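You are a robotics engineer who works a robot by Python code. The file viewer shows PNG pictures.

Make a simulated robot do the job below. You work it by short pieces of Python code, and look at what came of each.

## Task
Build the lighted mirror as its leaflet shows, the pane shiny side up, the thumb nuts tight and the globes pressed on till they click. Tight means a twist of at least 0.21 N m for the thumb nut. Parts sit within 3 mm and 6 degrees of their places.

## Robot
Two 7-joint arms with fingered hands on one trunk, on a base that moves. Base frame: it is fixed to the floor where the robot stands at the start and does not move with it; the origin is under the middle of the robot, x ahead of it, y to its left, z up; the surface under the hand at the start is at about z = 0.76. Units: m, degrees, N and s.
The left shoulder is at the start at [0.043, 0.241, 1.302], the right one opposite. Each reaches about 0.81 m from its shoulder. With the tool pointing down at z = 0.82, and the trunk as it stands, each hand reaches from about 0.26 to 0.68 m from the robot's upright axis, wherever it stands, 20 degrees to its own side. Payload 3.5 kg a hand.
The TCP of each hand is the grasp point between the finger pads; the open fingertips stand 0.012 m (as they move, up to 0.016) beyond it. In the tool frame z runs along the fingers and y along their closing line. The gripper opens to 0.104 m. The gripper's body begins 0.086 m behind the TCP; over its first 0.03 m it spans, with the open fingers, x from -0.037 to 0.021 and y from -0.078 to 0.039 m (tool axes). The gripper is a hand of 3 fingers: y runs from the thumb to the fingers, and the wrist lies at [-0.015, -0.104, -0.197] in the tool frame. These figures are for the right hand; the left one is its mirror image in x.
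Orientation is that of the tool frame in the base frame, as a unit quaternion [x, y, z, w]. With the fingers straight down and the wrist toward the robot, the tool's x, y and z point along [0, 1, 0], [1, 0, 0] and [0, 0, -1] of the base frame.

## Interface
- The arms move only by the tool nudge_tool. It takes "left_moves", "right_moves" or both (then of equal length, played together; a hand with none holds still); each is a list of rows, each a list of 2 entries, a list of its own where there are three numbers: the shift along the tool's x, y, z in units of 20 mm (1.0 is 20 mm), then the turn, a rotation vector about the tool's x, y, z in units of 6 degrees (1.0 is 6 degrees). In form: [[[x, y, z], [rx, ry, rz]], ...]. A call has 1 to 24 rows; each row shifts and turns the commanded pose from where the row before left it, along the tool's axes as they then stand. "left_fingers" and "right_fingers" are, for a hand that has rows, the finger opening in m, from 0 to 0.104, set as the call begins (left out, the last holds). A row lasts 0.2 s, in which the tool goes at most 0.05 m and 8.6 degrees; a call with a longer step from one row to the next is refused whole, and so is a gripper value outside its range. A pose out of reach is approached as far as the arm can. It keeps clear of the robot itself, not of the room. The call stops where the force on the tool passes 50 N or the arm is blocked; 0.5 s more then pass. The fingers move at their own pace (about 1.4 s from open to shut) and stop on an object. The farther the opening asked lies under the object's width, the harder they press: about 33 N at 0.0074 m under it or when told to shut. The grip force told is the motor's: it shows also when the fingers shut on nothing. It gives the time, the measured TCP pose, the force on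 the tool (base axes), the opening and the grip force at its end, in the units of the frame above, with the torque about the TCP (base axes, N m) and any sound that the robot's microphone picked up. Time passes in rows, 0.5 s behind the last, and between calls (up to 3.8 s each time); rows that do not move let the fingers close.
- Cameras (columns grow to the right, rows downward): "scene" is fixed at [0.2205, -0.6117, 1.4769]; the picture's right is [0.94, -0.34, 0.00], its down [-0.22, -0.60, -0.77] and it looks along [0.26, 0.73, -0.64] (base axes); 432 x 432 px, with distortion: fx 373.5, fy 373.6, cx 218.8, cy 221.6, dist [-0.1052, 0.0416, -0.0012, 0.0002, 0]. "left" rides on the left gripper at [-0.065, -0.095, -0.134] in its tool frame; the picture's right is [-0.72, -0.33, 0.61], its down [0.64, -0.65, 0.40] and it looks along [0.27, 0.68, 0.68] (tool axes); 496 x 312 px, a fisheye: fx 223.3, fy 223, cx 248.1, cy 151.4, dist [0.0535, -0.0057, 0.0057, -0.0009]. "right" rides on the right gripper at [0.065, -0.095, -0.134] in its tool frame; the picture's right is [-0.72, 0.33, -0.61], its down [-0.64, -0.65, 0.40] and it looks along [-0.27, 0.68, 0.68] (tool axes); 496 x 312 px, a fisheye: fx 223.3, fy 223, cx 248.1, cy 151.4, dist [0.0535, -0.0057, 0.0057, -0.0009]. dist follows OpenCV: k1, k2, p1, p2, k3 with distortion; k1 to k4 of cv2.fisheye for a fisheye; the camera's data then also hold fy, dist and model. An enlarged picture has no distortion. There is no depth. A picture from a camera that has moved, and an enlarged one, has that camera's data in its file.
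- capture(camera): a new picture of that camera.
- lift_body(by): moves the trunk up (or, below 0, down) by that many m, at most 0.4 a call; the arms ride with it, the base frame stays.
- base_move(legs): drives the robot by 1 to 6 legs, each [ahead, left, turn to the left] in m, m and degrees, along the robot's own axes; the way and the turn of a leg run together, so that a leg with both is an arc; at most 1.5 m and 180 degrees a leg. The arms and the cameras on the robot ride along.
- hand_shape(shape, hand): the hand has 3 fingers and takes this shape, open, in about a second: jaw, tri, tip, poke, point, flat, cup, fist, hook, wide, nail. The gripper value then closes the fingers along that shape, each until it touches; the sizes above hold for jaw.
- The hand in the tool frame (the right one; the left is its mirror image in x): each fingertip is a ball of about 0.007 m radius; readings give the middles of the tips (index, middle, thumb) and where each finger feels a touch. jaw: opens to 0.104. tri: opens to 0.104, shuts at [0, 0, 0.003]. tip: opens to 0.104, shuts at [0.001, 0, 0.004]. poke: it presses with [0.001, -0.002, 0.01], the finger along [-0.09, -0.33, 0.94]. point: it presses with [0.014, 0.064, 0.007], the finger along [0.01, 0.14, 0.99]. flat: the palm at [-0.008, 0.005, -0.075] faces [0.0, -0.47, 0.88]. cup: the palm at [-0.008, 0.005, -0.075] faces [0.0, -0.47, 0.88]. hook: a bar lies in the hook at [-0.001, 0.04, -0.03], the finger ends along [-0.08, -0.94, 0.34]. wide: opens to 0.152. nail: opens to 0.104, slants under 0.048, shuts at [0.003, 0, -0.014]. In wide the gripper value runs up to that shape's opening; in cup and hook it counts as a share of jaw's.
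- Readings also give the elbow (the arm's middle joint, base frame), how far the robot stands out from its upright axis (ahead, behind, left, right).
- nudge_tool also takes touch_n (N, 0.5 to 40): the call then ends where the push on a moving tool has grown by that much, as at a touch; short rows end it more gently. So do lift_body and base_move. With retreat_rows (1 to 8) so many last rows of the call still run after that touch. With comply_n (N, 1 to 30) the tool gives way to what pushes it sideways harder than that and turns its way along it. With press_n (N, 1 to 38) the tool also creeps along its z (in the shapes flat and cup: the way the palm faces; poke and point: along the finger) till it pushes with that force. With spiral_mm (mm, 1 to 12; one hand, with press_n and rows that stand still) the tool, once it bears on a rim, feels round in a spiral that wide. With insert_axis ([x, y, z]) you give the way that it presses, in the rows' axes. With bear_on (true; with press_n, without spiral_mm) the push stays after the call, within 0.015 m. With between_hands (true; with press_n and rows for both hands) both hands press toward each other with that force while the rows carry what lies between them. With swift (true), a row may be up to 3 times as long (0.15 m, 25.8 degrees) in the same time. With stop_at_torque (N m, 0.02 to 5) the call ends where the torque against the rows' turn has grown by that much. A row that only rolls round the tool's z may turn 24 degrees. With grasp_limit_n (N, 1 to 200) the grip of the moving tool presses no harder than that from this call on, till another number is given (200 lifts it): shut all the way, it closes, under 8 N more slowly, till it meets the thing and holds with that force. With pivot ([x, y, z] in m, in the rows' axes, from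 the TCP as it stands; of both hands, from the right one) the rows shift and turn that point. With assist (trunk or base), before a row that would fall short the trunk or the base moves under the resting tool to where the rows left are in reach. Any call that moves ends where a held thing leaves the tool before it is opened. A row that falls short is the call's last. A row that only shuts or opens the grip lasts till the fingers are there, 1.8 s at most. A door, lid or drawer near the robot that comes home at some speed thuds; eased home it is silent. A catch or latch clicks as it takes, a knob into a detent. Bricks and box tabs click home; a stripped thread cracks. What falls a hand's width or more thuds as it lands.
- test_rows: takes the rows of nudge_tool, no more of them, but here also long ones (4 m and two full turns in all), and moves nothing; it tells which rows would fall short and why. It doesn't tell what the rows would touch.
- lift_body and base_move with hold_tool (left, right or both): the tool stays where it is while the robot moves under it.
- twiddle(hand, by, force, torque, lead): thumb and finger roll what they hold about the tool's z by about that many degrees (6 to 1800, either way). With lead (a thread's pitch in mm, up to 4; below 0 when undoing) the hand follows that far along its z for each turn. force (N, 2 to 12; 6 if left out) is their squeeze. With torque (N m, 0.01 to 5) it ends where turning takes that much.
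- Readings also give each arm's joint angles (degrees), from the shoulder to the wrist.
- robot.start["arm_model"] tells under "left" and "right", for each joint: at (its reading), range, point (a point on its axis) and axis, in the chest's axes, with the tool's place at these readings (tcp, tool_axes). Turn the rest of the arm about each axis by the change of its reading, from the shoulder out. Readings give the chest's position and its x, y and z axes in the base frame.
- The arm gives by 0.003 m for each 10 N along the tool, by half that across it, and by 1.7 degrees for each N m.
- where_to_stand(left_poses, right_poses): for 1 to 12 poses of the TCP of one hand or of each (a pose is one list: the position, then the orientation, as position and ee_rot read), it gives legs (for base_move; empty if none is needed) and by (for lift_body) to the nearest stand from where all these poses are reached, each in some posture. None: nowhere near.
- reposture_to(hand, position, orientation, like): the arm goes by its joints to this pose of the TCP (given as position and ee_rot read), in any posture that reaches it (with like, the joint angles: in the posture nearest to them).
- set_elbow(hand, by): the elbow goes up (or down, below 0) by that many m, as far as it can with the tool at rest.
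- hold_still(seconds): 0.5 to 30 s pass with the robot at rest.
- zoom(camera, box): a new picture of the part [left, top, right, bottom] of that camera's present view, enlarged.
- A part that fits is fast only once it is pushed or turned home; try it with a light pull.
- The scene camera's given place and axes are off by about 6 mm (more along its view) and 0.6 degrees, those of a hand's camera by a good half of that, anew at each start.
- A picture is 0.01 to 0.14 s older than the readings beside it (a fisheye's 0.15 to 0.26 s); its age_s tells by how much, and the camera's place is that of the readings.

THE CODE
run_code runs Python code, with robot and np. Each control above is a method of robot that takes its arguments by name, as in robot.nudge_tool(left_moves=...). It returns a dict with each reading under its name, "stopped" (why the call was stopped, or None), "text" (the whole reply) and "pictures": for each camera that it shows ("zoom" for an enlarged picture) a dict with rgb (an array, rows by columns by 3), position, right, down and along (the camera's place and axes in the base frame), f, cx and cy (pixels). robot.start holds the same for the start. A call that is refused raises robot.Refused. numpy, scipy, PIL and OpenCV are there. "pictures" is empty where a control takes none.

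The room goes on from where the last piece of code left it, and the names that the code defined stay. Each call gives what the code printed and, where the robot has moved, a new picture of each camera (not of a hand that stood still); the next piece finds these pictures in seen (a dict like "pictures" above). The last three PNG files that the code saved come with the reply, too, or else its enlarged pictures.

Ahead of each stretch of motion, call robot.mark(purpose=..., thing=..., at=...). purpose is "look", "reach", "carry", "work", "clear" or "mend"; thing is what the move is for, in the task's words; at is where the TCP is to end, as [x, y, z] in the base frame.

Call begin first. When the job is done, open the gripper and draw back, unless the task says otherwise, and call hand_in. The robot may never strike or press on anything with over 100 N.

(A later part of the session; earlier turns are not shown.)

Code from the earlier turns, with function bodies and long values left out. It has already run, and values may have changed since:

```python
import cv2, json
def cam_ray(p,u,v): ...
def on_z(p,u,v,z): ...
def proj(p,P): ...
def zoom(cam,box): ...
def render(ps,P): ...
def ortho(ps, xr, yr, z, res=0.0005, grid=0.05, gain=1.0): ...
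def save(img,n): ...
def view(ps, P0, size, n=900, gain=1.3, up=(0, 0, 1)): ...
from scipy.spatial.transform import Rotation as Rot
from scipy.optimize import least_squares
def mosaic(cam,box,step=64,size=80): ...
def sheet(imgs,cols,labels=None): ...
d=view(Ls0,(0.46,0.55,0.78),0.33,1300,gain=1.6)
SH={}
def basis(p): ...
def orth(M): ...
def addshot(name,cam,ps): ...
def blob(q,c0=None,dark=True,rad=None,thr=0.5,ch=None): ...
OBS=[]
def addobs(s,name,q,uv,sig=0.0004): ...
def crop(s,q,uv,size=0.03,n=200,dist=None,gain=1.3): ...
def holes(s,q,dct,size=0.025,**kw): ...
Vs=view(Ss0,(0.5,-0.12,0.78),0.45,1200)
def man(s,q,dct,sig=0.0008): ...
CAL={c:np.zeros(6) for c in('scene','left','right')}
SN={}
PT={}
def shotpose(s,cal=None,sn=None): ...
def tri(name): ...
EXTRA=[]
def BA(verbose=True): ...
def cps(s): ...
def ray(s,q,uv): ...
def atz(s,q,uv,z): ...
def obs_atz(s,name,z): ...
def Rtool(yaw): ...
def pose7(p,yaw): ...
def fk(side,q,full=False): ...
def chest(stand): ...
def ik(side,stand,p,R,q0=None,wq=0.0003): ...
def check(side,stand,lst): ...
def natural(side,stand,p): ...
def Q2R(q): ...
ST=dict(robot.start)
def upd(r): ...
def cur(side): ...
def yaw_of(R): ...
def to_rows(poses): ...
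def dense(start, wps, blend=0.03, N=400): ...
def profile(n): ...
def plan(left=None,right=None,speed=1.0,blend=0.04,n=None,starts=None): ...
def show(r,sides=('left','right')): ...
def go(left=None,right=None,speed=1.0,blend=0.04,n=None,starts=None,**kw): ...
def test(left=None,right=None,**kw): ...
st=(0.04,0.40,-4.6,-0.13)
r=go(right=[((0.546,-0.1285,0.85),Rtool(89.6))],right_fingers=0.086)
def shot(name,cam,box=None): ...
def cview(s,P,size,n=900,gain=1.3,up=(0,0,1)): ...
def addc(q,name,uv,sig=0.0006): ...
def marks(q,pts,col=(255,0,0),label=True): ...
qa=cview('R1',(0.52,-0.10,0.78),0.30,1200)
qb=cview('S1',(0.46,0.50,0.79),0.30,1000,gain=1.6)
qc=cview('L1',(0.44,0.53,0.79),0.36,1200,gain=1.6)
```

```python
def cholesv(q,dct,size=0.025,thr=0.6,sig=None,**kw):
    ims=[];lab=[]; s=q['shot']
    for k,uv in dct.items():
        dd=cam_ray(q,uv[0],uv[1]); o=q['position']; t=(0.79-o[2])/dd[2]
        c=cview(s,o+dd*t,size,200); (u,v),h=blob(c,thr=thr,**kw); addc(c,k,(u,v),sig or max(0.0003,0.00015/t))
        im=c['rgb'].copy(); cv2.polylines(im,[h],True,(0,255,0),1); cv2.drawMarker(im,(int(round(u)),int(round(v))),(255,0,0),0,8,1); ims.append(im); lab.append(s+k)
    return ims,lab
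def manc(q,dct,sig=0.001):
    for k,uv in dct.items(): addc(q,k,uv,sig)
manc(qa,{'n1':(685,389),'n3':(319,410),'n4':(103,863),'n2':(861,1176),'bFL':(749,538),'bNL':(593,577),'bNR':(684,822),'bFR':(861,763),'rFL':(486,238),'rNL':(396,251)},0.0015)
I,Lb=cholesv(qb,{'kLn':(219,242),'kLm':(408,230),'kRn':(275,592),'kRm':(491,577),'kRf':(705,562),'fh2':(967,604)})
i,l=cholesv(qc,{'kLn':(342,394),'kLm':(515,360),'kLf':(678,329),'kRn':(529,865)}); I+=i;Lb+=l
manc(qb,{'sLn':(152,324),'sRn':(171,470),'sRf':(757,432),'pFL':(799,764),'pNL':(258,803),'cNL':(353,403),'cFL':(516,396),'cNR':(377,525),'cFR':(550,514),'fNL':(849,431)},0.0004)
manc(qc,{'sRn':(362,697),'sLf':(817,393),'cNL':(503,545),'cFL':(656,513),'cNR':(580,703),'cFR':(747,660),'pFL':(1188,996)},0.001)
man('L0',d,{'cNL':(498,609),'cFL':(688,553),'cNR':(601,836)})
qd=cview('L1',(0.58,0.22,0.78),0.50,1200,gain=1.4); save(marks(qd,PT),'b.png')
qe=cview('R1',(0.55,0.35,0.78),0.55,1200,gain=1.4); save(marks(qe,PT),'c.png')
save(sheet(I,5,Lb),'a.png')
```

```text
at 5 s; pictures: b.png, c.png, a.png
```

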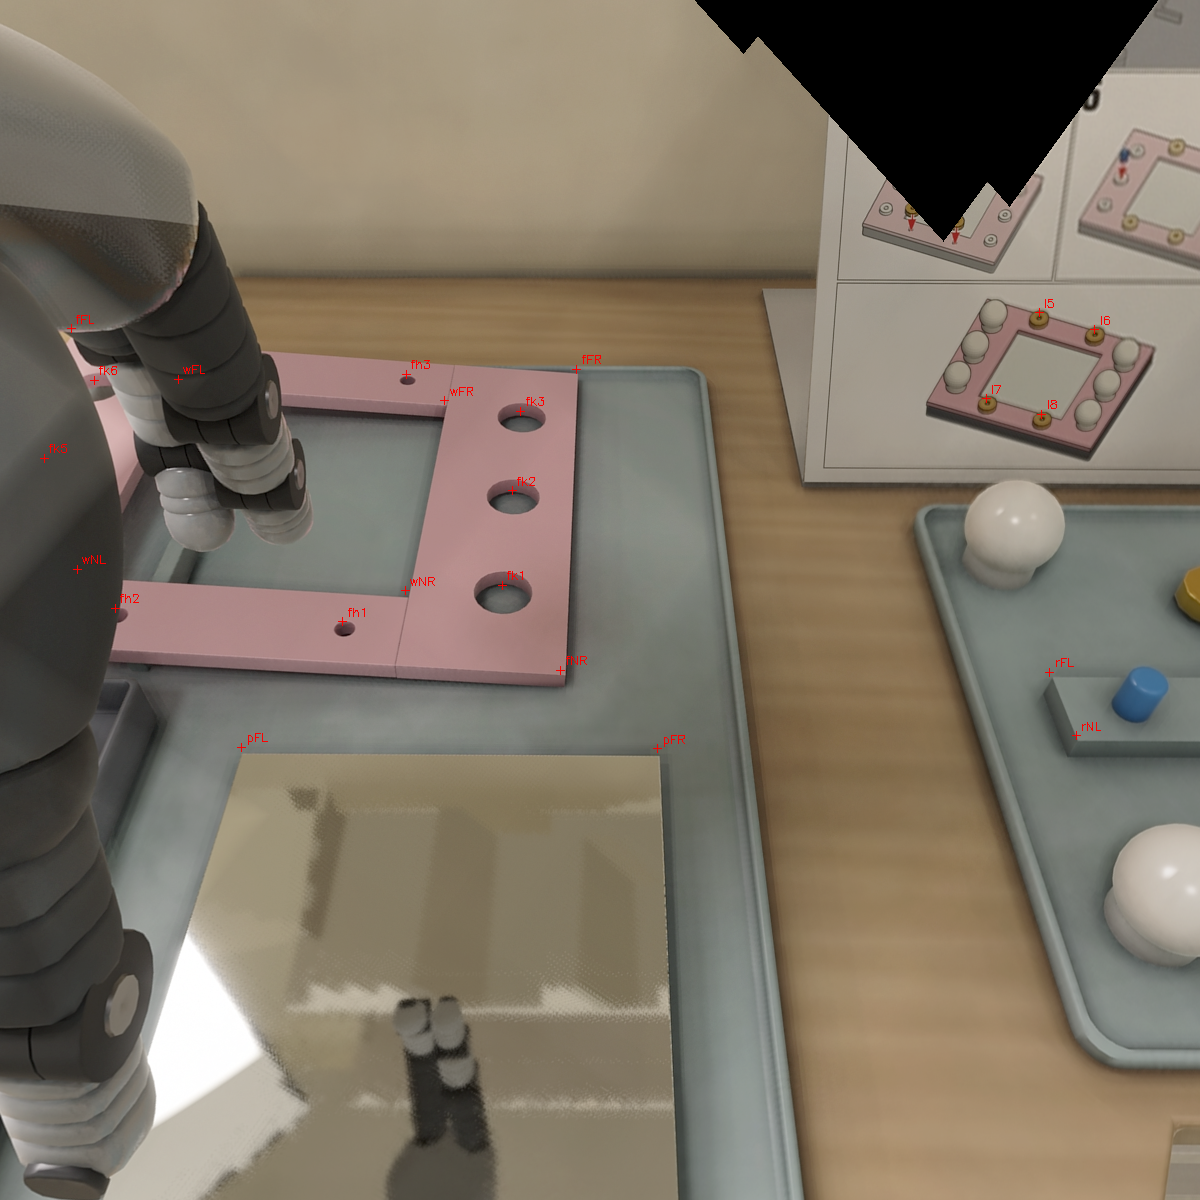

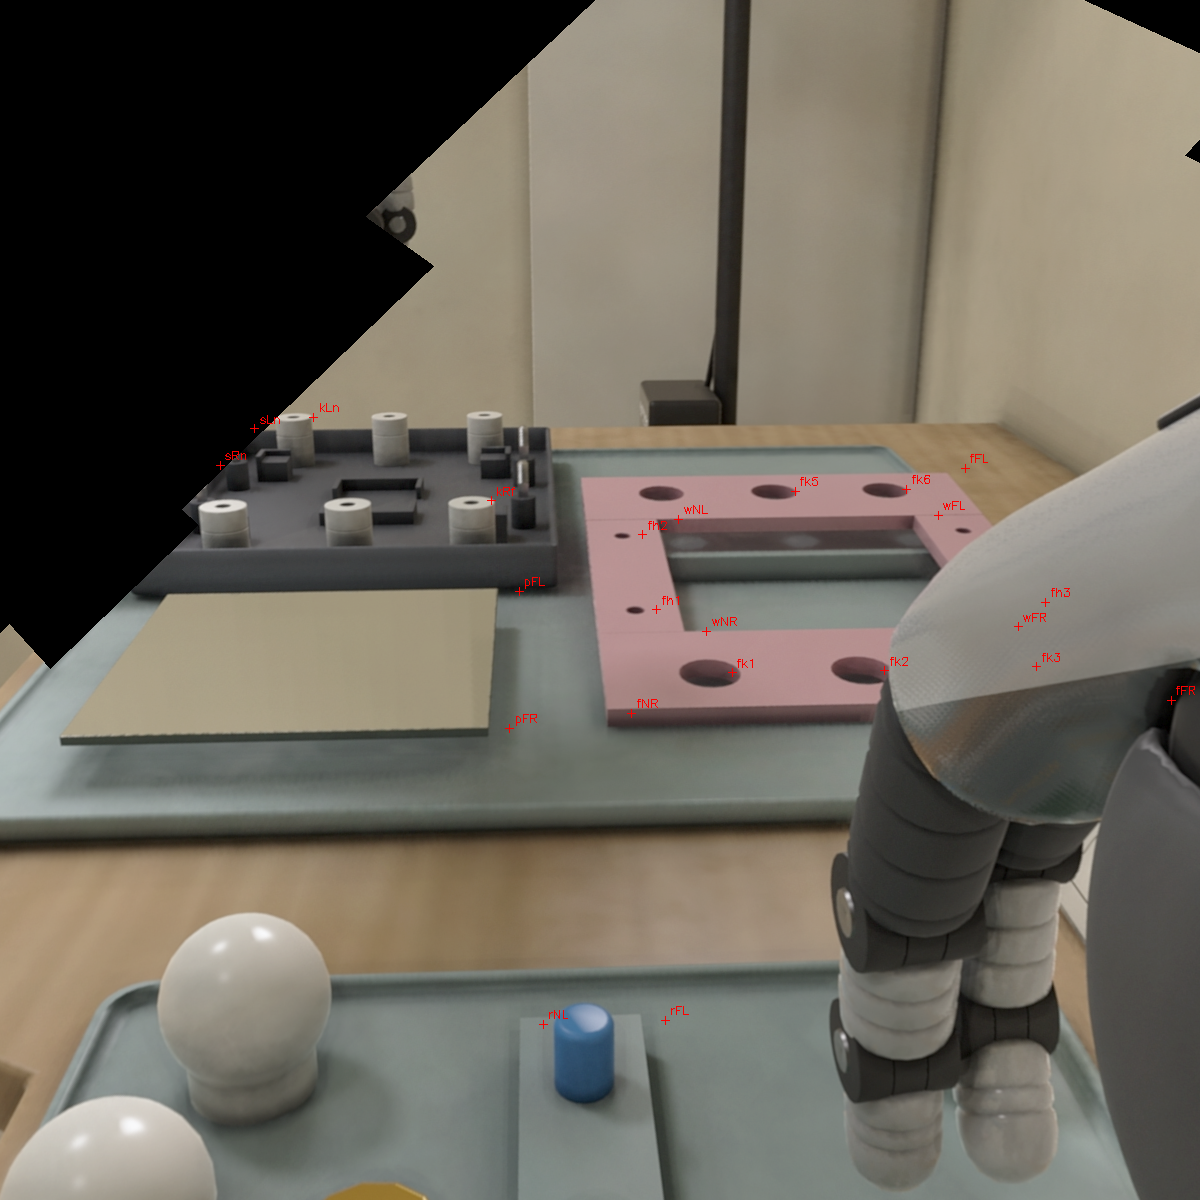

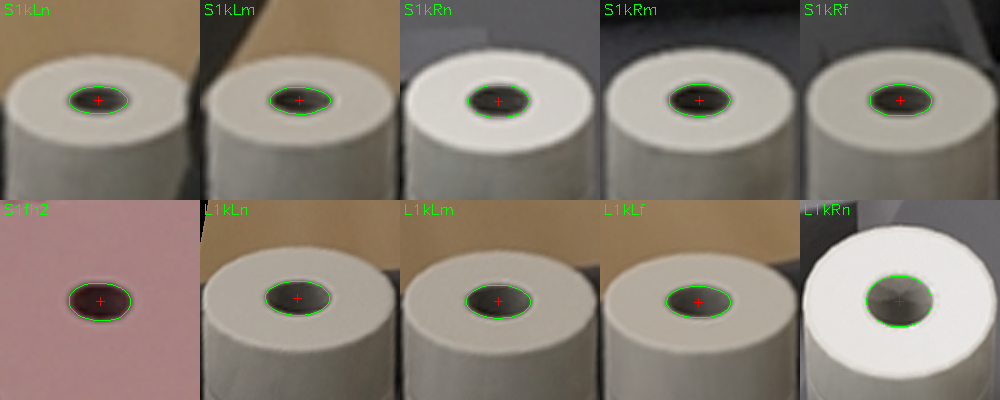

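```python
manc(qd,{'fh1':(344,628),'fh3':(407,380),'fk1':(502,592),'fk2':(513,497),'fk3':(521,417),'fNR':(565,675),'fFR':(578,374),'wFR':(446,407),'wNR':(407,597),'pFL':(241,754),'pFR':(660,756),'rFL':(1053,678),'rNL':(1076,742),'l5':(1039,318),'l6':(1095,335),'l7':(987,403),'l8':(1042,419)},0.001)
manc(qe,{'fh1':(635,610),'fh2':(622,535),'fh4':(963,530),'fk1':(710,673),'fk4':(661,493),'fk5':(774,491),'fk6':(885,490),'fNR':(607,710),'fNL':(581,478),'fFL':(946,473),'wNL':(657,519),'wFL':(914,516),'wNR':(684,631),'pFL':(498,589),'pNL':(168,595),'pFR':(488,729),'pNR':(61,738),'kRn':(223,507),'kRm':(347,504),'kRf':(471,503),'kLm':(389,416),'kLf':(484,415),'kLn':(293,417)},0.001)
SH['R0']['tcp']=(np.array(robot.start['right_position']),Q2R(robot.start['right_ee_rot']))
SH['L0']['tcp']=(np.array(robot.start['left_position']),Q2R(robot.start['left_ee_rot']))
for s in SH: SH[s]['o_giv']=SH[s]['o'].copy(); SH[s]['R_giv']=SH[s]['R'].copy()
MNT={'right':(np.array([0.065,-0.095,-0.134]),Rtool(0).T@SH['R0']['R']),'left':(np.array([-0.065,-0.095,-0.134]),Rtool(0).T@SH['L0']['R'])}
for s in('R0','R1','L0','L1'):
    tp,tR=SH[s]['tcp']; m=MNT[SH[s]['cam']]
    print(s,'given - tcp-based: pos(world)',(SH[s]['o']-(tp+tR@m[0]))*1000,'rot(world)',np.degrees(Rot.from_matrix(SH[s]['R']@(tR@m[1]).T).as_rotvec()))
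MODE=['given']; SNW=[0.0004,0.0012]
def base_pose(s):
    h=SH[s]
    if h['cam']=='scene' or MODE[0]=='given': return h['o'],h['R']
    tp,tR=h['tcp']; m=MNT[h['cam']]; return tp+tR@m[0],tR@m[1]
def shotpose(s,cal=None,sn=None):
    cal=cal if cal is not None else CAL[SH[s]['cam']]; sn=sn if sn is not None else SN.get(s,np.zeros(6))
    o,R=base_pose(s); x=cal+sn
    return o+R@x[:3], R@Rot.from_rotvec(x[3:]).as_matrix()
import inspect
def BA(verbose=True,skip=()):
    from collections import Counter
    allo=[o for o in OBS if o[1] not in skip]
    cnt=Counter(n for _,n in {(('S' if SH[o[0]]['cam']=='scene' else o[0]),o[1]) for o in allo}); names=[n for n in cnt if cnt[n]>=2]
    cams=list(CAL); ob=[o for o in allo if cnt[o[1]]>=2]; shots=sorted({o[0] for o in ob if SH[o[0]]['cam']!='scene'})
    x0=np.concatenate([CAL[c] for c in cams]+[SN.get(s,np.zeros(6)) for s in shots]+[tri(n) for n in names])
    i0=18+6*len(shots); ni={n:i for i,n in enumerate(names)}
    alls=sorted({o[0] for o in ob}); si=np.array([alls.index(o[0]) for o in ob]); pi=np.array([ni[o[1]] for o in ob])
    rr=np.array([o[2] for o in ob]); sg=np.array([o[3] for o in ob])
    e1=np.cross(rr,[0.01,1,0.02]); e1/=np.linalg.norm(e1,axis=1)[:,None]; e2=np.cross(rr,e1)
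    bo=np.array([base_pose(s)[0] for s in alls]); bR=np.array([base_pose(s)[1] for s in alls])
    ci=np.array([cams.index(SH[s]['cam']) for s in alls]); hi=np.array([shots.index(s) if s in shots else len(shots) for s in alls])
    W=np.concatenate([np.array([.004,.004,.008,.007,.007,.007]) if c=='scene' else np.array([.002,.002,.003,.004,.004,.004]) for c in cams])
    def f(x):
        P=x[i0:].reshape(-1,3); X=x[:18].reshape(3,6)[ci]+np.vstack([x[18:i0].reshape(-1,6),np.zeros(6)])[hi]
        os_=bo+np.einsum('nij,nj->ni',bR,X[:,:3]); Rs=bR@Rot.from_rotvec(X[:,3:]).as_matrix()
        q=np.einsum('nij,ni->nj',Rs[si],P[pi]-os_[si]); q/=np.linalg.norm(q,axis=1)[:,None]
        res=[np.stack([(q*e1).sum(1)/sg,(q*e2).sum(1)/sg],1).ravel(),x[:18]/W,(x[18:i0].reshape(-1,6)/np.array([SNW[0]]*3+[SNW[1]]*3)).ravel()]
        if EXTRA:
            PP={n:P[i] for n,i in ni.items()}
            for g in EXTRA: res.append(np.atleast_1d(g(PP,x)))
        return np.concatenate(res)
    r=least_squares(f,x0,x_scale=0.001,loss='soft_l1',f_scale=2.0); x=r.x
    for k,c in enumerate(cams): CAL[c]=x[6*k:6*k+6]
    for k,s in enumerate(shots): SN[s]=x[18+6*k:24+6*k]
    for n,i in ni.items(): PT[n]=x[i0+3*i:i0+3*i+3]
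    e_=np.hypot(*r.fun[:2*len(ob)].reshape(-1,2).T)
    if verbose:
        print('cost %.1f rms %.2f'%(r.cost,np.sqrt((e_**2).mean())),'bad',[(o[0],o[1],round(float(v),1)) for o,v in zip(ob,e_) if v>3])
        for k,c in enumerate(cams): print(' ',c,np.round(CAL[c][:3]*1000,2),np.round(np.degrees(CAL[c][3:]),2))
        for s in shots:
            R=base_pose(s)[1]; print('   ',s,'world',np.round(R@SN[s][:3]*1000,2),np.round(np.degrees(R@SN[s][3:]),2))
    return r
for mode in('given','tcp'):
    for w in ([0.0004,0.0012],[0.0015,0.004]):
        MODE[0]=mode; SNW[:]=w; print(mode,w); BA(); print(PT['bFL'],PT['kLn'])
```

```text
R0 given - tcp-based: pos(world) [ 1.508  -1.0342  1.7   ] rot(world) [-0.     0.     0.081]
R1 given - tcp-based: pos(world) [ 3.1823 -1.6624  2.1935] rot(world) [ 0.1776  0.2117 -0.1516]
L0 given - tcp-based: pos(world) [ 0.6103  0.3103 -0.626 ] rot(world) [ 0.081 -0.081  0.   ]
L1 given - tcp-based: pos(world) [ 0.0103  0.1103 -2.126 ] rot(world) [ 0.0474 -0.0106  0.0349]
given [0.0004, 0.0012]
cost 87.1 rms 0.83 bad [('R0', 'bNR', 3.2), ('L0', 'rFL', 3.5)]
  scene [ 3.36 -2.61 -6.62] [ 0.18  0.21 -0.65]
  left [-0.6   1.9  -1.79] [-0.31  0.07 -0.  ]
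  right [-2.25  1.96 -4.15] [-0.35  0.11  0.19]
    L0 world [-0.47 -0.09 -0.39] [-0.04  0.09  0.03]
    L1 world [0.4  0.16 0.4 ] [ 0.04 -0.06 -0.02]
    R0 world [-0.01  0.06 -0.07] [-0.05  0.04  0.24]
    R1 world [ 0.03 -0.11  0.03] [ 0.05  0.14 -0.42]
[ 0.5641 -0.0942  0.7761] [0.3934 0.6508 0.8054]
given [0.0015, 0.004]
cost 66.4 rms 0.82 bad [('R0', 'bNR', 3.3), ('L0', 'rFL', 3.6)]
  scene [ 3.83 -2.14 -1.87] [ 0.27  0.24 -0.67]
  left [-0.13  0.28 -0.57] [-0.19 -0.    0.02]
  right [-1.4   1.22 -2.41] [-0.22  0.1   0.19]
    L0 world [-0.75 -0.13 -0.82] [-0.    0.12  0.08]
    L1 world [0.57 0.26 0.9 ] [0.07 0.01 0.03]
    R0 world [-0.54  0.49 -0.77] [0.   0.07 0.16]
    R1 world [ 0.19 -0.54  0.4 ] [ 0.04  0.02 -0.53]
[ 0.5648 -0.0932  0.7776] [0.3952 0.6477 0.8075]
tcp [0.0004, 0.0012]
cost 95.1 rms 0.83 bad [('R0', 'bNR', 3.2), ('L0', 'rFL', 3.6)]
  scene [ 0.72 -2.46 -5.66] [ 0.21  0.23 -0.61]
  left [ 0.44  3.5  -2.15] [-0.27 -0.    0.05]
  right [-0.8   2.08 -6.01] [-0.29  0.14  0.21]
    L0 world [-0.33 -0.02  0.02] [-0.02  0.03  0.01]
    L1 world [ 0.23  0.06 -0.05] [ 0.03 -0.01 -0.  ]
    R0 world [ 0.01  0.08 -0.29] [-0.05  0.09  0.26]
    R1 world [ 0.08 -0.13  0.3 ] [ 0.22  0.34 -0.62]
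[ 0.5614 -0.0937  0.7772] [0.3916 0.6491 0.8072]
tcp [0.0015, 0.004]
cost 68.4 rms 0.82 bad [('R0', 'bNR', 3.3), ('L0', 'rFL', 3.7)]
  scene [ 1.85 -2.12 -0.02] [ 0.29  0.24 -0.63]
  left [ 0.65  1.23 -0.37] [-0.2  -0.04  0.06]
  right [-0.15  1.22 -3.54] [-0.18  0.1   0.23]
    L0 world [-0.68 -0.07 -0.53] [0.05 0.07 0.05]
    L1 world [0.05 0.21 0.09] [0.08 0.05 0.04]
    R0 world [-0.31  0.5  -0.93] [-0.01  0.12  0.21]
    R1 world [ 0.62 -0.72  1.17] [ 0.21  0.19 -0.71]
[ 0.5625 -0.0924  0.7783] [0.3937 0.6467 0.8086]
at 5 s; pictures: none, as the robot has not moved
```

```python
MODE[0]='given'; SNW[:]=[0.0012,0.004]; _=BA(False)
HE={c:np.zeros(6) for c in('left','right')}   # hand-eye correction in camera frame
def mount(cam,he=None):
    he=HE[cam] if he is None else he; t,R=MNT[cam]
    return t+R@he[:3],R@Rot.from_rotvec(he[3:]).as_matrix()
def tps(s):   # pictures expressed in the tool frame
    t,R=mount(SH[s]['cam']); D=R@SH[s]['R'].T; out=[]
    for p in SH[s]['ps']:
        q=dict(p); q['position']=t; B=D@orth(basis(p)); q['right'],q['down'],q['along']=B[:,0],B[:,1],B[:,2]; out.append(q)
    return out
def tview(s,P,size,n=400,gain=1.4):
    q=view(tps(s),P,size,n,gain,up=(0,0,-1)); q['corr']=mount(SH[s]['cam'])[1]; q['shot']=s; return q
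def circ(im,q,P,r,col=(255,0,0)):
    u,v=proj(q,P); rr=q['f']*r/np.linalg.norm(np.array(P)-q['position'])
    cv2.circle(im,(int(round(u*16)),int(round(v*16))),int(round(rr*16)),col,1,cv2.LINE_AA,4); cv2.drawMarker(im,(int(round(u)),int(round(v))),col,0,7,1)
SH['R0']['tips']=np.array(robot.start['right_fingertips']); SH['L0']['tips']=np.array(robot.start['left_fingertips'])
I=[];Lb=[];TQ={}
for s in('R0','R1','L0','L1'):
    for k in range(3):
        q=tview(s,SH[s]['tips'][k],0.04,330); TQ[s,k]=q; im=q['rgb'].copy(); circ(im,q,SH[s]['tips'][k],0.007); I.append(im); Lb.append(s+' '+str(k))
save(sheet(I,3,Lb),'a.png')
```

```text
at 5 s; pictures: a.png
```

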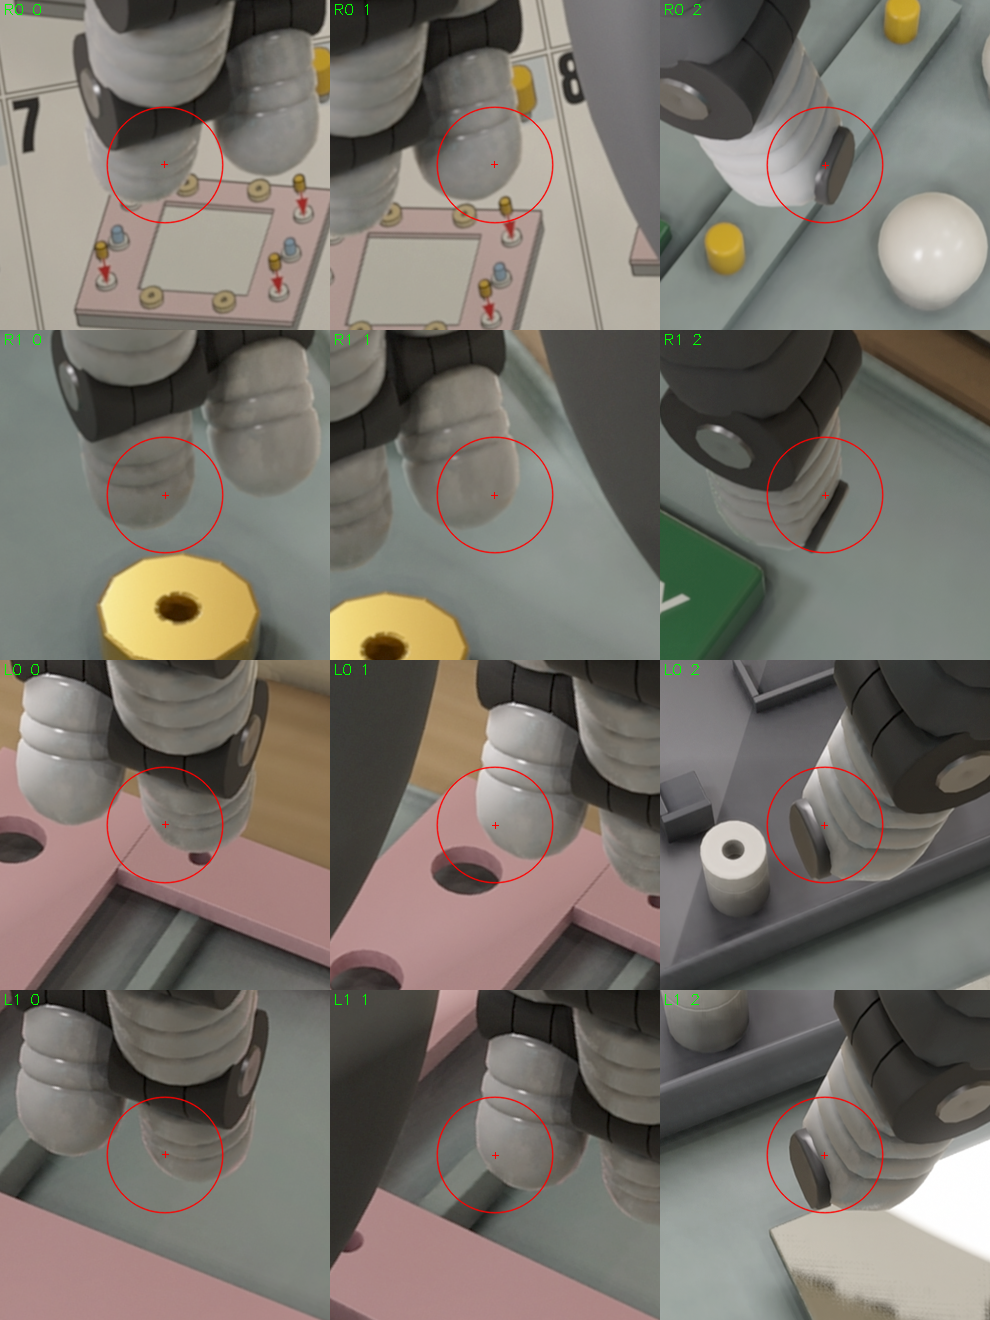

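```python
picks={('R0',0):(141,150),('R0',1):(137,146),('R1',0):(140,145),('R1',1):(134,144),('R0',2):(122,155),('R1',2):(114,165),('L0',0):(197,139),('L0',1):(202,145),('L0',2):(205,168)}
TIPOBS=[(SH[s]['cam'],SH[s]['tips'][k],TQ[s,k]['corr'].T@cam_ray(TQ[s,k],*uv),0.001 if k==2 else 0.0005) for (s,k),uv in picks.items()]
def fitHE(cam):
    def f(he):
        t,R=mount(cam,he); res=[]
        for c,P,r,sg in TIPOBS:
            if c==cam: q=R.T@(P-t); res+=list(np.cross(q,r)/sg)
        return np.concatenate([res,he[:3]/0.004,(he[3:]-CAL[cam][3:])/0.002])
    r=least_squares(f,np.zeros(6),x_scale=0.001); HE[cam]=r.x; print(cam,r.x[:3]*1000,np.degrees(r.x[3:]),mount(cam)[0],'cost',r.cost)
fitHE('right');fitHE('left')
def truetcp(s):
    o,R=shotpose(s); t,Rm=mount(SH[s]['cam']); Rt=R@Rm.T; return o-Rt@t,Rt
for s in('R0','R1','L0','L1'):
    p_,R_=truetcp(s); print(s,(p_-SH[s]['tcp'][0])*1000,np.degrees(Rot.from_matrix(R_@SH[s]['tcp'][1].T).as_rotvec()))
for n in sorted(PT):
    if n[0] in 'bcknprs': print(n,PT[n])
```

```text
right [-0.5794  3.1232 -3.8233] [-0.2195  0.0593  0.1597] [ 0.0644 -0.0998 -0.135 ] cost 4.2204963456877636
left [ 0.0205  4.2839 -0.6607] [-0.2087  0.009   0.0349] [-0.0624 -0.0983 -0.1327] cost 1.11858576789521
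R0 [2.9049 1.162  0.3237] [-0.0035  0.0567  0.1999]
R1 [ 2.5475 -0.6904  2.0055] [ 0.2538  0.2306 -0.7249]
L0 [ 2.2965 -1.812   0.4523] [0.0744 0.0347 0.08  ]
L1 [ 3.0456 -1.5358  0.6387] [ 0.1173 -0.014   0.0642]
bFL [ 0.5647 -0.0933  0.7773]
bFR [ 0.5648 -0.1612  0.7789]
bNL [ 0.5221 -0.0941  0.7786]
bNR [ 0.5225 -0.1619  0.7795]
cFL [0.4779 0.5738 0.7822]
cFR [0.4709 0.4966 0.7848]
cNL [0.4253 0.5772 0.7836]
cNR [0.4191 0.5011 0.7847]
kLf [0.5178 0.6383 0.8078]
kLm [0.4564 0.6433 0.8075]
kLn [0.395  0.6482 0.8073]
kRf [0.5011 0.4265 0.8071]
kRm [0.4396 0.4314 0.8071]
kRn [0.3782 0.4365 0.8067]
n1 [ 0.5667 -0.0394  0.7805]
n2 [ 0.5296 -0.2349  0.7807]
n3 [ 0.4632 -0.0158  0.7802]
n4 [ 0.3998 -0.1341  0.7802]
pFL [0.51   0.3546 0.7847]
pFR [0.4981 0.2058 0.7847]
pNL [0.3614 0.3662 0.7851]
rFL [0.5277 0.0475 0.7777]
rFR [ 0.4984 -0.3097  0.7784]
rNL [0.498  0.0499 0.7771]
rNR [ 0.4695 -0.307   0.7793]
sLf [0.54   0.5777 0.8106]
sLn [0.3653 0.5894 0.8124]
sRn [0.3581 0.5002 0.8124]
at 5 s; pictures: none, as the robot has not moved
```

```python
OFF={}
def setoff(s):
    p_,R_=truetcp(s); OFF[SH[s]['cam']]=(p_-SH[s]['tcp'][0],R_@SH[s]['tcp'][1].T)
def C(side,p,R):
    if np.isscalar(R): R=Rtool(R)
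    dp,dR=OFF[side]; return (np.array(p,float)-dp,dR.T@R)
def tcur(side):
    p,R=cur(side); dp,dR=OFF[side]; return p+dp,dR@R
setoff('R1'); setoff('L1')
def down(side,dist,step=0.0015,**kw):
    n=int(np.ceil(dist/step)); R=cur(side)[1]; v=R.T@np.array([0,0,-dist/n])/0.02
    r=upd(robot.nudge_tool(**{side+'_moves':[[list(map(float,v)),[0,0,0]]]*n},**kw)); show(r,[side]); return r
r=go(right=[C('right',(0.5415,-0.1276,0.825),90.2),C('right',(0.5415,-0.1276,0.786),90.2)],speed=0.6)
r=down('right',0.012,0.001,touch_n=2.0)
print(tcur('right')[0]); print(r['text'])
```

```text
t 6.3 stopped: None
  right [ 0.5385 -0.1257  0.7819] yaw 90.9 tilt 0.23 F [0.4, 0.2, 0.5] M [0.02, -0.03, -0.01] w 0.0865 g 0.1 q [56.8, 23.5, -48.6, 66.4, 80.7, -75.1, -67.0]
  | right joints allow a turn about the tool's z of: [210.0, -40.0]
t 8.4 stopped: stopped in row 8 (right hand): the force on the tool changed by as much as was asked; the commanded pose now lies on the row's line, as far along as the tool got
  right [ 0.5386 -0.1263  0.7797] yaw 90.8 tilt 0.32 F [-0.1, -1.2, 0.8] M [0.05, 0.01, 0.0] w 0.0862 g 0.0 q [56.7, 23.3, -48.5, 65.5, 80.7, -74.8, -67.8]
  | right_touch: [-, [-0.0073, 0.0508, 0.0123], -]
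  | right joints allow a turn about the tool's z of: [210.0, -40.0]
  | stopped in row 8 (right hand): the force on the tool changed by as much as was asked; the commanded pose now lies on the row's line, as far along as the tool got
[ 0.5411 -0.127   0.7817]
time_s: 8.4
left_position: [0.4034, 0.3046, 0.9378]
left_ee_rot: [0.707, 0.707, -0.001, 0.0]
left_force: [-0.7, 0.1, 0.3]
left_moment: [-0.02, -0.03, 0.03]
left_grip_width: 0.1039
left_gripper_force: 0.0
left_shape: jaw
left_fingertips: [[-0.0058, 0.0584, 0.0031], [0.0116, 0.0591, 0.0038], [0.0002, -0.0587, 0.0023]]
left_joint angles: [14.4, 46.8, 3.2, 142.7, 41.2, -99.7, 34.4]
left_elbow: [0.125, 0.4623, 0.9693]
right_position: [0.5386, -0.1263, 0.7797]
right_ee_rot: [-0.007, 1.0, -0.002, -0.002]
right_force: [-0.1, -1.2, 0.8]
right_moment: [0.05, 0.01, 0.0]
right_grip_width: 0.0862
right_gripper_force: 0.0
right_shape: jaw
right_fingertips: [[0.0057, 0.05, 0.0035], [-0.0116, 0.0496, 0.0041], [-0.0008, -0.0506, 0.0019]]
right_touch: [-, [-0.0073, 0.0508, 0.0123], -]
right_joint angles: [56.7, 23.3, -48.5, 65.5, 80.7, -74.8, -67.8]
right_elbow: [0.2991, -0.3398, 0.9939]
right joints allow a turn about the tool's z of: [210.0, -40.0]
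trunk travel left (down, up): [-0.268, 0.486]
robot x, y, heading: [0.0021, -0.0015, -0.1]
stands out: [0.603, 0.24, 0.538, 0.417]
chest position: [0.0554, 0.0002, 1.1727]
chest axes: [[0.988, 0.0, -0.1546], [0.0, 1.0, 0.0], [0.1546, 0.0, 0.988]]
stopped in row 8 (right hand): the force on the tool changed by as much as was asked; the commanded pose now lies on the row's line, as far along as the tool got
at 8 s; pictures: scene, right
```

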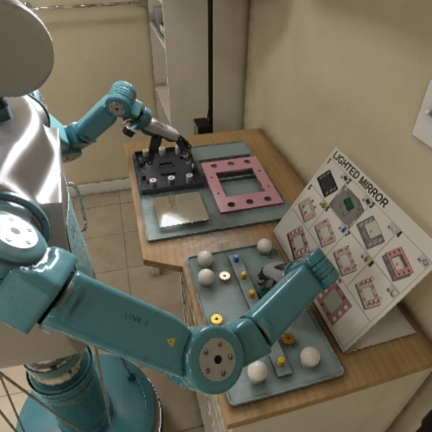

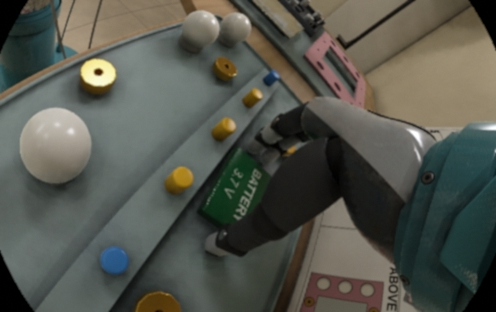

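```python
def grip(side,w,rows=1,**kw):
    r=upd(robot.nudge_tool(**{side+'_moves':[[[0,0,0],[0,0,0]]]*rows,side+'_fingers':w},**kw)); show(r,[side]); print('  tips',ST[side+'_fingertips']); return r
r=grip('right',0.055,grasp_limit_n=16)
shot('R2','right',[0,0,360,312])
SN['R2']=SN['R1'].copy()
qa=cview('R2',(0.50,-0.12,0.78),0.26,1200); save(marks(qa,PT),'a.png')
```

```text
t 9.7 stopped: None
  right [ 0.5386 -0.1263  0.7797] yaw 90.9 tilt 0.16 F [0.0, 0.5, 0.1] M [0.06, 0.0, 0.05] w 0.066 g 16.0 q [56.7, 23.3, -48.6, 65.5, 80.7, -74.9, -67.8]
  | left_mean force: [0.08, 0.1, 0.05]
  | right_mean force: [-0.23, 0.27, 0.69]
  | right_touch: [[0.0068, 0.0338, 0.0036], [-0.0112, 0.0349, 0.0052], [0.0001, -0.0356, 0.003]]
  | right joints allow a turn about the tool's z of: [210.0, -40.0]
  tips [[0.006, 0.0387, 0.0039], [-0.0112, 0.0397, 0.0039], [0.0002, -0.0417, 0.0029]]
R2 cam in tool [ 0.0627 -0.0951 -0.1341] [-0.269   0.682   0.6801] [-0.7194  0.3272 -0.6127]
at 10 s; pictures: scene, right, a.png
```

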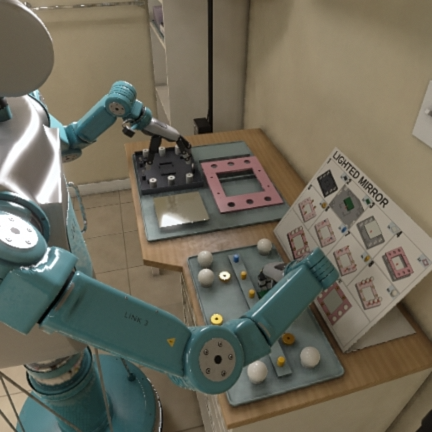

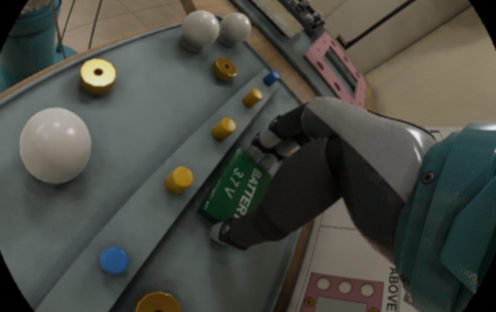

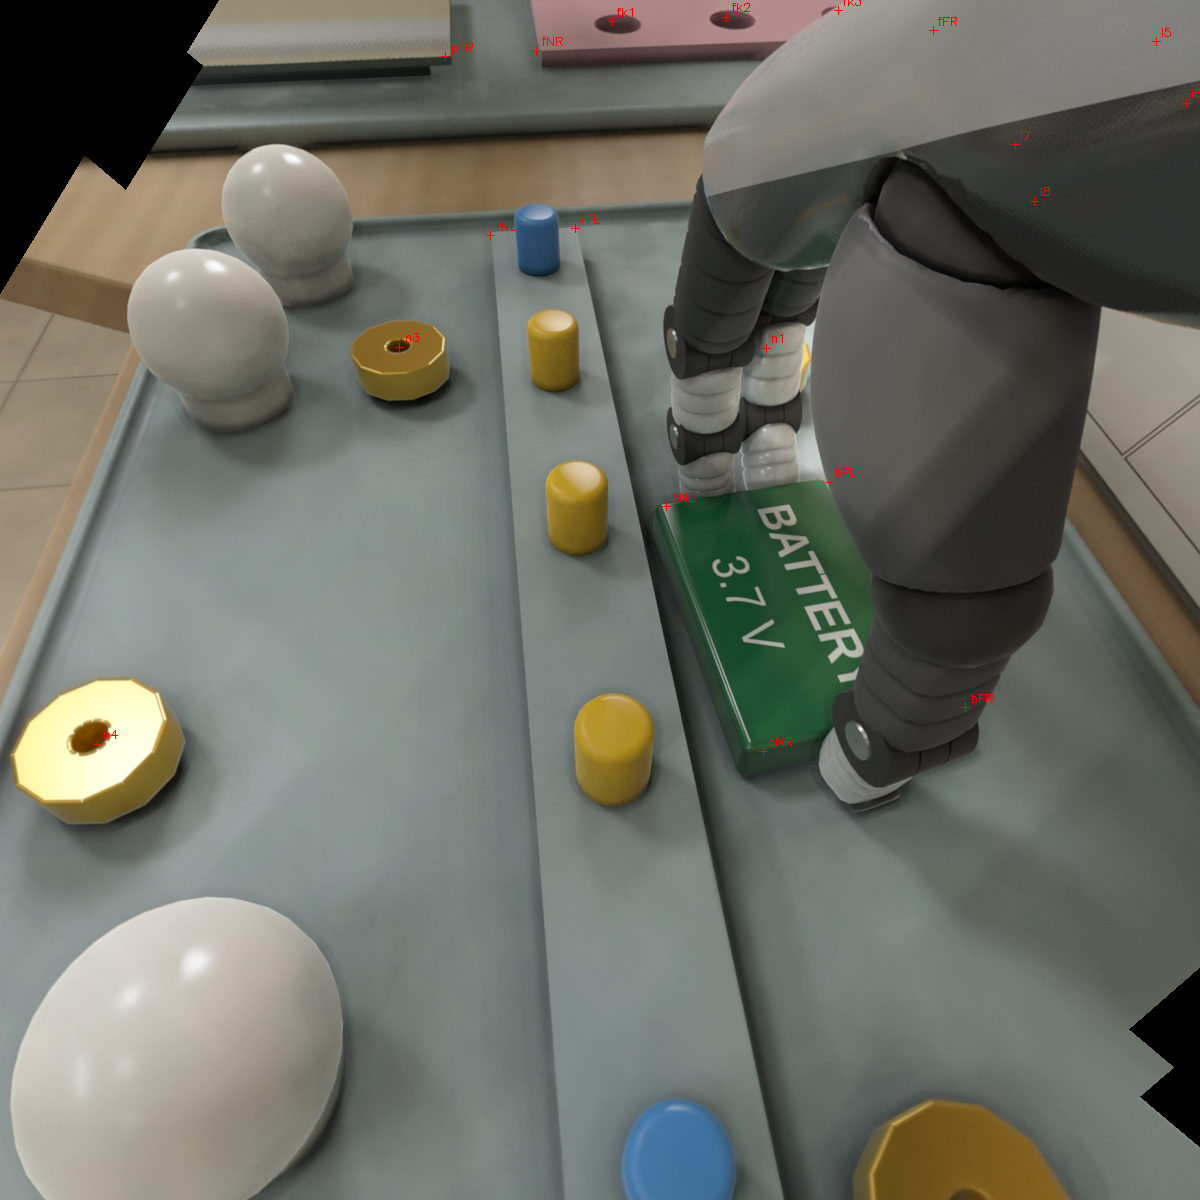

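```python
def satblob(c,thr=None):
    g=cv2.GaussianBlur(c['rgb'].astype(np.float32),(0,0),1.0); n=g.shape[0]
    chroma=np.abs(g[...,0]-g[...,2]+8)/(g.max(-1)+20)
    ctr=np.median(chroma[n//2-n//10:n//2+n//10,n//2-n//10:n//2+n//10])
    b=(chroma>(thr or max(0.15,0.5*ctr))).astype(np.uint8); nl,lab,st_,cen=cv2.connectedComponentsWithStats(b)
    if nl<2: return None,None
    sc=[st_[i,4]/(1+(np.hypot(*(cen[i]-n/2))/(n/6))**2) for i in range(1,nl)]; i=1+int(np.argmax(sc))
    cs,_=cv2.findContours((lab==i).astype(np.uint8),cv2.RETR_EXTERNAL,cv2.CHAIN_APPROX_NONE); h=cv2.convexHull(max(cs,key=len)); M=cv2.moments(h)
    if M['m00']<10: return None,None
    return (M['m10']/M['m00'],M['m01']/M['m00']),h
def globefit(c,r_px):
    g=cv2.GaussianBlur(c['rgb'].astype(np.float32),(0,0),1.2); n=g.shape[0]; g1=g[...,0]
    cx=cy=(n-1)/2; R_=r_px
    for it,wd in enumerate((0.3,0.12,0.06)):
        pts=[]
        for a_ in np.radians(np.arange(-115,116,4)):
            rs=np.arange(R_*(1-wd),R_*(1+wd),0.25); xs=cx+rs*np.sin(a_); ys=cy-rs*np.cos(a_)
            v=cv2.remap(g1,xs.astype(np.float32)[None],ys.astype(np.float32)[None],cv2.INTER_LINEAR)[0]; j=np.argmax(np.abs(v[4:]-v[:-4]))+2; pts.append((xs[j],ys[j]))
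        pts=np.array(pts); r=least_squares(lambda x:np.hypot(*(pts-x[:2]).T)-x[2],[cx,cy,R_],loss='cauchy',f_scale=0.8); cx,cy,R_=r.x
    return (cx,cy),R_,np.median(np.abs(r.fun))
GR=0.0205
def detect(s,names,guess=None,store=True):
    I=[];Lb=[]
    for k in names:
        P=(guess or {}).get(k,PT.get(k)); o,_=shotpose(s); t=np.linalg.norm(P-o)
        if k[0]=='e': c=cview(s,P,0.04,200); uv,h=satblob(c); sg=0.00025
        elif k[0]=='g':
            c=cview(s,P,0.06,200); uv,R_,err=globefit(c,200*GR/0.06); sg=0.0002
            h=np.int32([[uv[0]+R_*np.cos(a_),uv[1]+R_*np.sin(a_)] for a_ in np.linspace(0,6.28,60)]).reshape(-1,1,2)
        else: c=cview(s,P,0.025,200); uv,h=blob(c,thr=0.6); sg=0.0003 if k[0]=='n' else 0.00015
        im=c['rgb'].copy(); lab=s+' '+k
        if uv is not None:
            if store: addc(c,k,uv,max(0.0003,sg/t))
            cv2.polylines(im,[h],True,(0,255,0),1); cv2.drawMarker(im,(int(round(uv[0])),int(round(uv[1]))),(255,0,0),0,8,1)
            if k[0]=='g': lab+=' r%.1f'%(R_*0.3)
        I.append(im); Lb.append(lab)
    return I,Lb
def drop(s,*names): OBS[:]=[o for o in OBS if not(o[0]==s and o[1] in names)]
G={}
for k,uv in zip(range(1,7),[(428,359),(486,460),(551,569),(620,687),(695,815),(777,955)]): G['e%d'%k]=atz('S0',Vs,uv,0.786)
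for k,uv in zip(range(1,7),[(598,256),(227,381),(249,498),(504,828),(948,901),(640,1029)]): G['g%d'%k]=atz('S0',Vs,uv,0.797)
I=[];Lb=[]
for s,nm in [('S0',list(G)),('R0',['e1','e2','e3','e4','e6','g1','g2','g3','g4','g6']),('L0',['e1','e2','e3','e4','e5','g1','g2','g3','g5']),('R1',['e1','e2','e3','e4','e5','g2','g3','g4']),('R2',['e1','e2','e3','e4','e5','g2','g3','g4','n3'])]:
    i,l=detect(s,nm,G); I+=i;Lb+=l
save(sheet(I,8,Lb),'a.png')
```

```text
at 10 s; pictures: a.png
```

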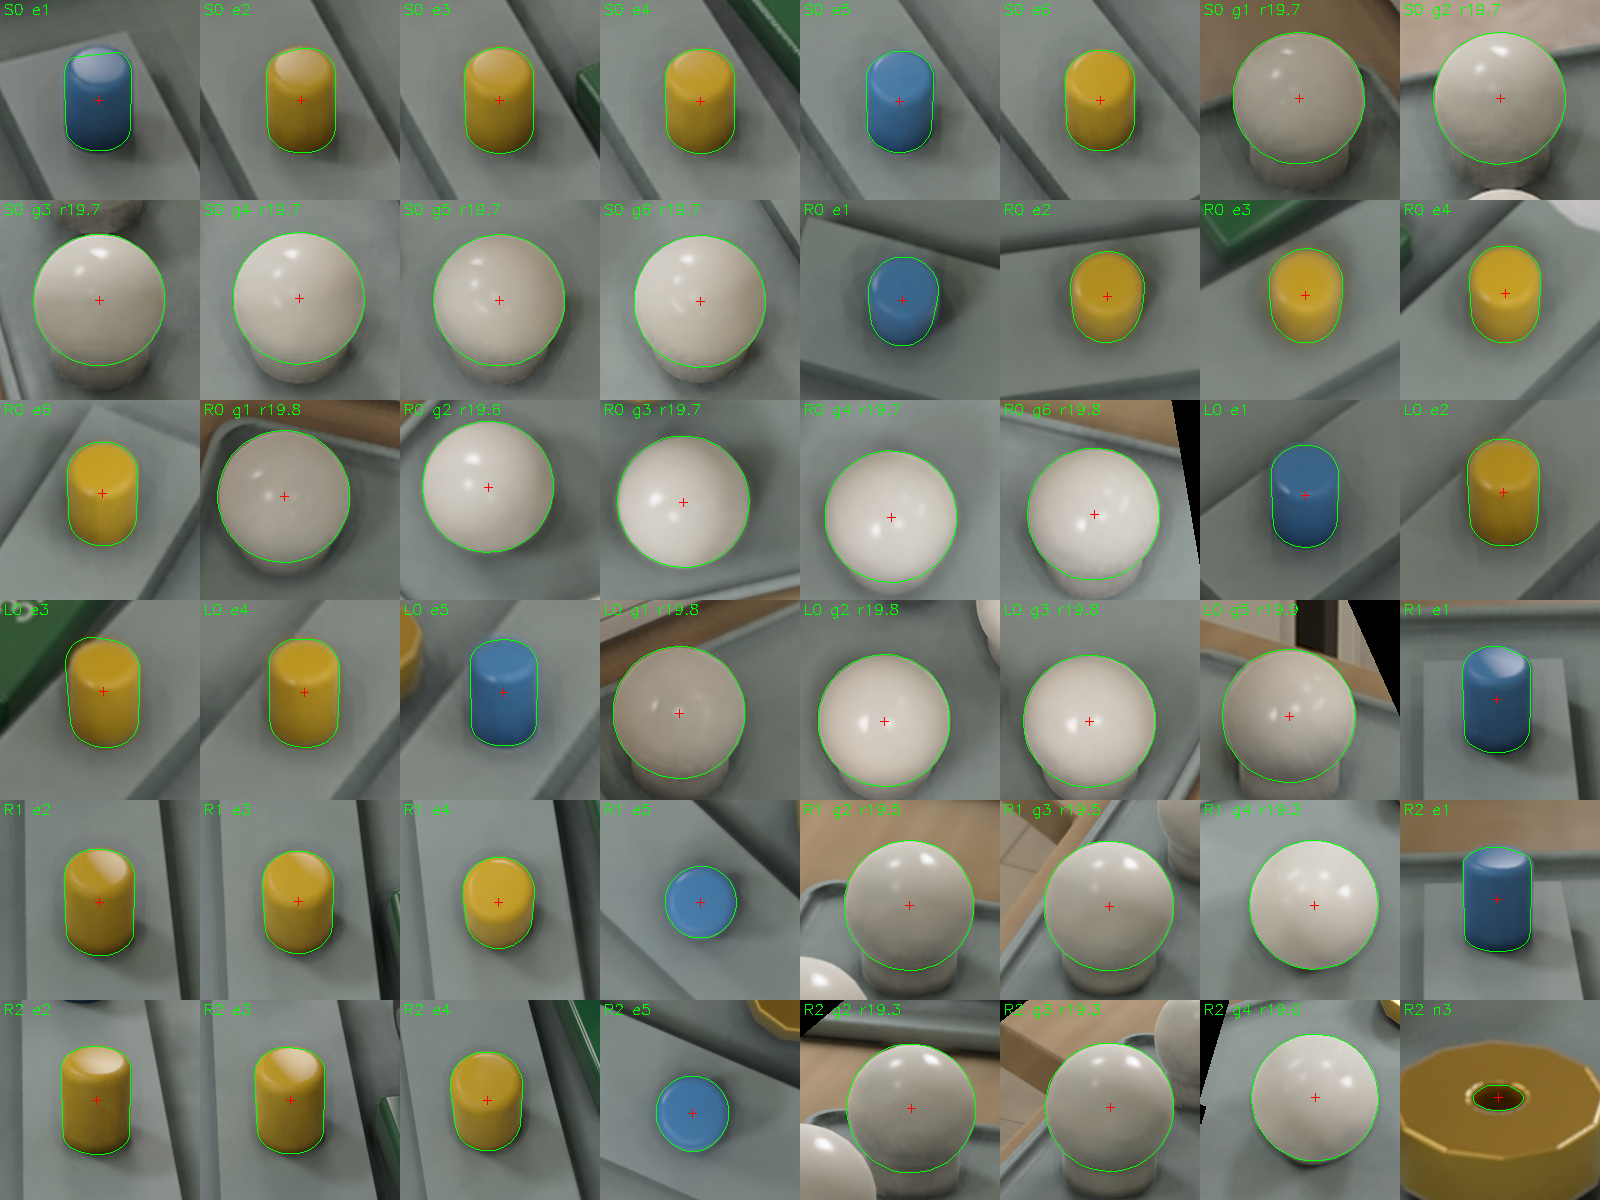

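```python
GR=0.0198
drop('S0','e1'); drop('L0','e3')
manc(qa,{'n4':(90,737),'fk1':(618,23),'fk2':(732,19),'pFR':(451,55),'fNR':(542,52),'rFL':(579,227),'rNL':(493,236)},0.002)
_=BA()
for n in sorted(PT):
    if n[0] in 'egn': print(n,PT[n])
setoff('R2'); print(OFF['right'][0],np.degrees(Rot.from_matrix(OFF['right'][1]).as_rotvec()))
im=ortho(cps('R2'),(0.50,0.58),(-0.18,-0.08),0.7785,res=0.0001,grid=0.01,gain=1.4); save(im,'a.png')
print(tcur('right')[0],yaw_of(tcur('right')[1]))
```

```text
cost 77.6 rms 0.78 bad [('R0', 'bNR', 3.1), ('L0', 'rFL', 4.0)]
  scene [ 3.4  -1.95 -3.63] [ 0.26  0.2  -0.55]
  left [-0.32  0.84 -1.31] [-0.24  0.03  0.08]
  right [-1.67  1.98 -3.51] [-0.22  0.08  0.18]
    L0 world [-0.74 -0.16 -0.71] [0.02 0.15 0.06]
    L1 world [0.44 0.41 0.8 ] [0.08 0.05 0.01]
    R0 world [-0.34  0.49 -0.98] [0.03 0.13 0.08]
    R1 world [-0.91  0.29  0.25] [ 0.05  0.17 -0.61]
    R2 world [ 1.34 -0.96  0.4 ] [ 0.06 -0.09  0.11]
e1 [0.5096 0.0245 0.7864]
e2 [ 0.5047 -0.0373  0.7865]
e3 [ 0.4997 -0.0989  0.7867]
e4 [ 0.4948 -0.1603  0.7866]
e5 [ 0.4899 -0.2218  0.7865]
e6 [ 0.4849 -0.2836  0.7864]
g1 [0.5986 0.0407 0.7911]
g2 [0.4316 0.0486 0.7909]
g3 [ 0.4132 -0.0141  0.7908]
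g4 [ 0.4276 -0.1962  0.7909]
g5 [ 0.545  -0.296   0.7908]
g6 [ 0.4292 -0.288   0.7908]
n1 [ 0.5655 -0.0393  0.7798]
n2 [ 0.5283 -0.2352  0.7797]
n3 [ 0.4618 -0.0156  0.7797]
n4 [ 0.3983 -0.1339  0.7796]
[ 0.0024 -0.0009 -0.0002] [-0.1542 -0.0275 -0.1054]
[ 0.541  -0.1272  0.7795] 90.81137740942715
at 10 s; pictures: a.png
```

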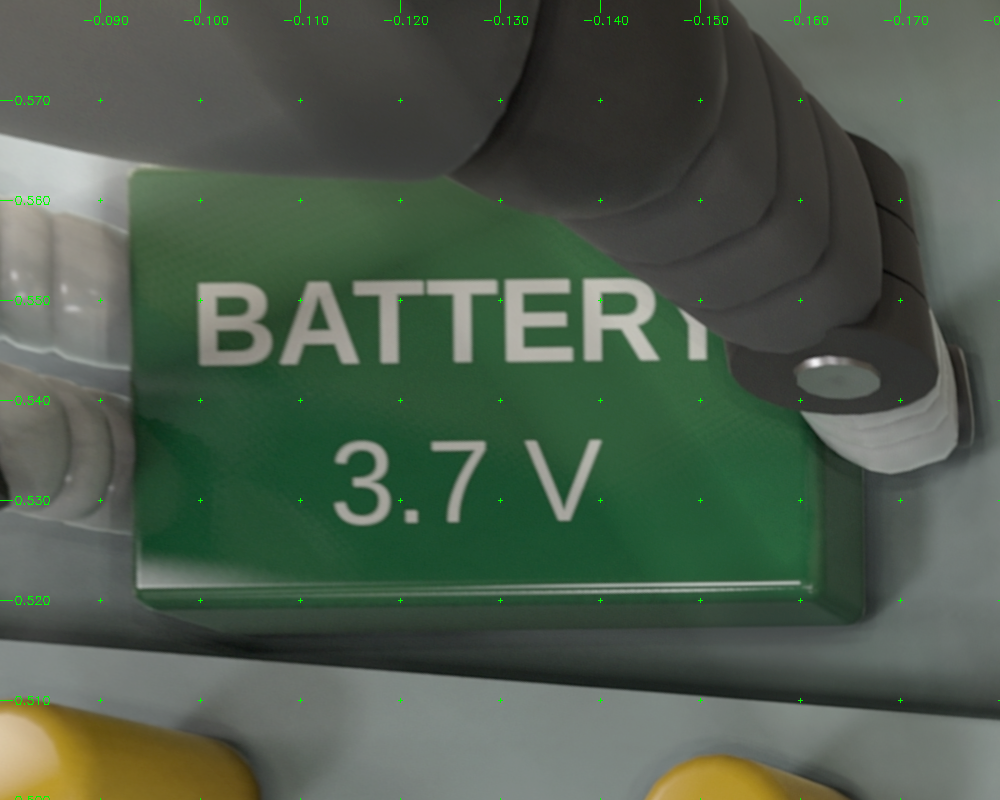

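```python
HELD={}
def sethold(side,P,Robj):
    p,R=tcur(side); HELD[side]=(R.T@(np.array(P)-p),R.T@Robj)
def tool_for(side,P,Robj):
    t,Rr=HELD[side]; R=Robj@Rr.T; return np.array(P,float)-R@t,R
def held(side):
    p,R=tcur(side); t,Rr=HELD[side]; return p+R@t,R@Rr
def Rz(a): return Rot.from_euler('z',a,degrees=True).as_matrix()
sethold('right',(0.5425,-0.1272,0.7785),Rz(0.6))
print(HELD)
BATVIEW=tview('R2',HELD['right'][0],0.11,700)
robot.mark(purpose='carry',thing='battery',at=[0.447,0.537,0.79])
pl,Rl=cur('left'); pr,Rr=cur('right')
Rw=[(pr+[0,0,0.075],Rr),((0.394,0.168,0.86),Rr)]; Lw=[(pl+[0.01,0.05,0],Rl)]
test(left=Lw,right=Rw,speed=0.8)
```

```text
{'right': (array([-0.0015, -0.    ,  0.001 ]), array([[-1.    , -0.0037,  0.0016],
       [-0.0037,  1.    , -0.0047],
       [-0.0016, -0.0047, -1.    ]]))}
13 rows: every row is in reach
left fingertips at the last pose, as now bent (base frame): [[0.472, 0.349, 0.934], [0.473, 0.366, 0.933], [0.355, 0.355, 0.935]]
right fingertips at the last pose, as now bent (base frame): [[0.388, 0.206, 0.852], [0.405, 0.207, 0.852], [0.396, 0.127, 0.854]]
at 10 s; pictures: scene
```

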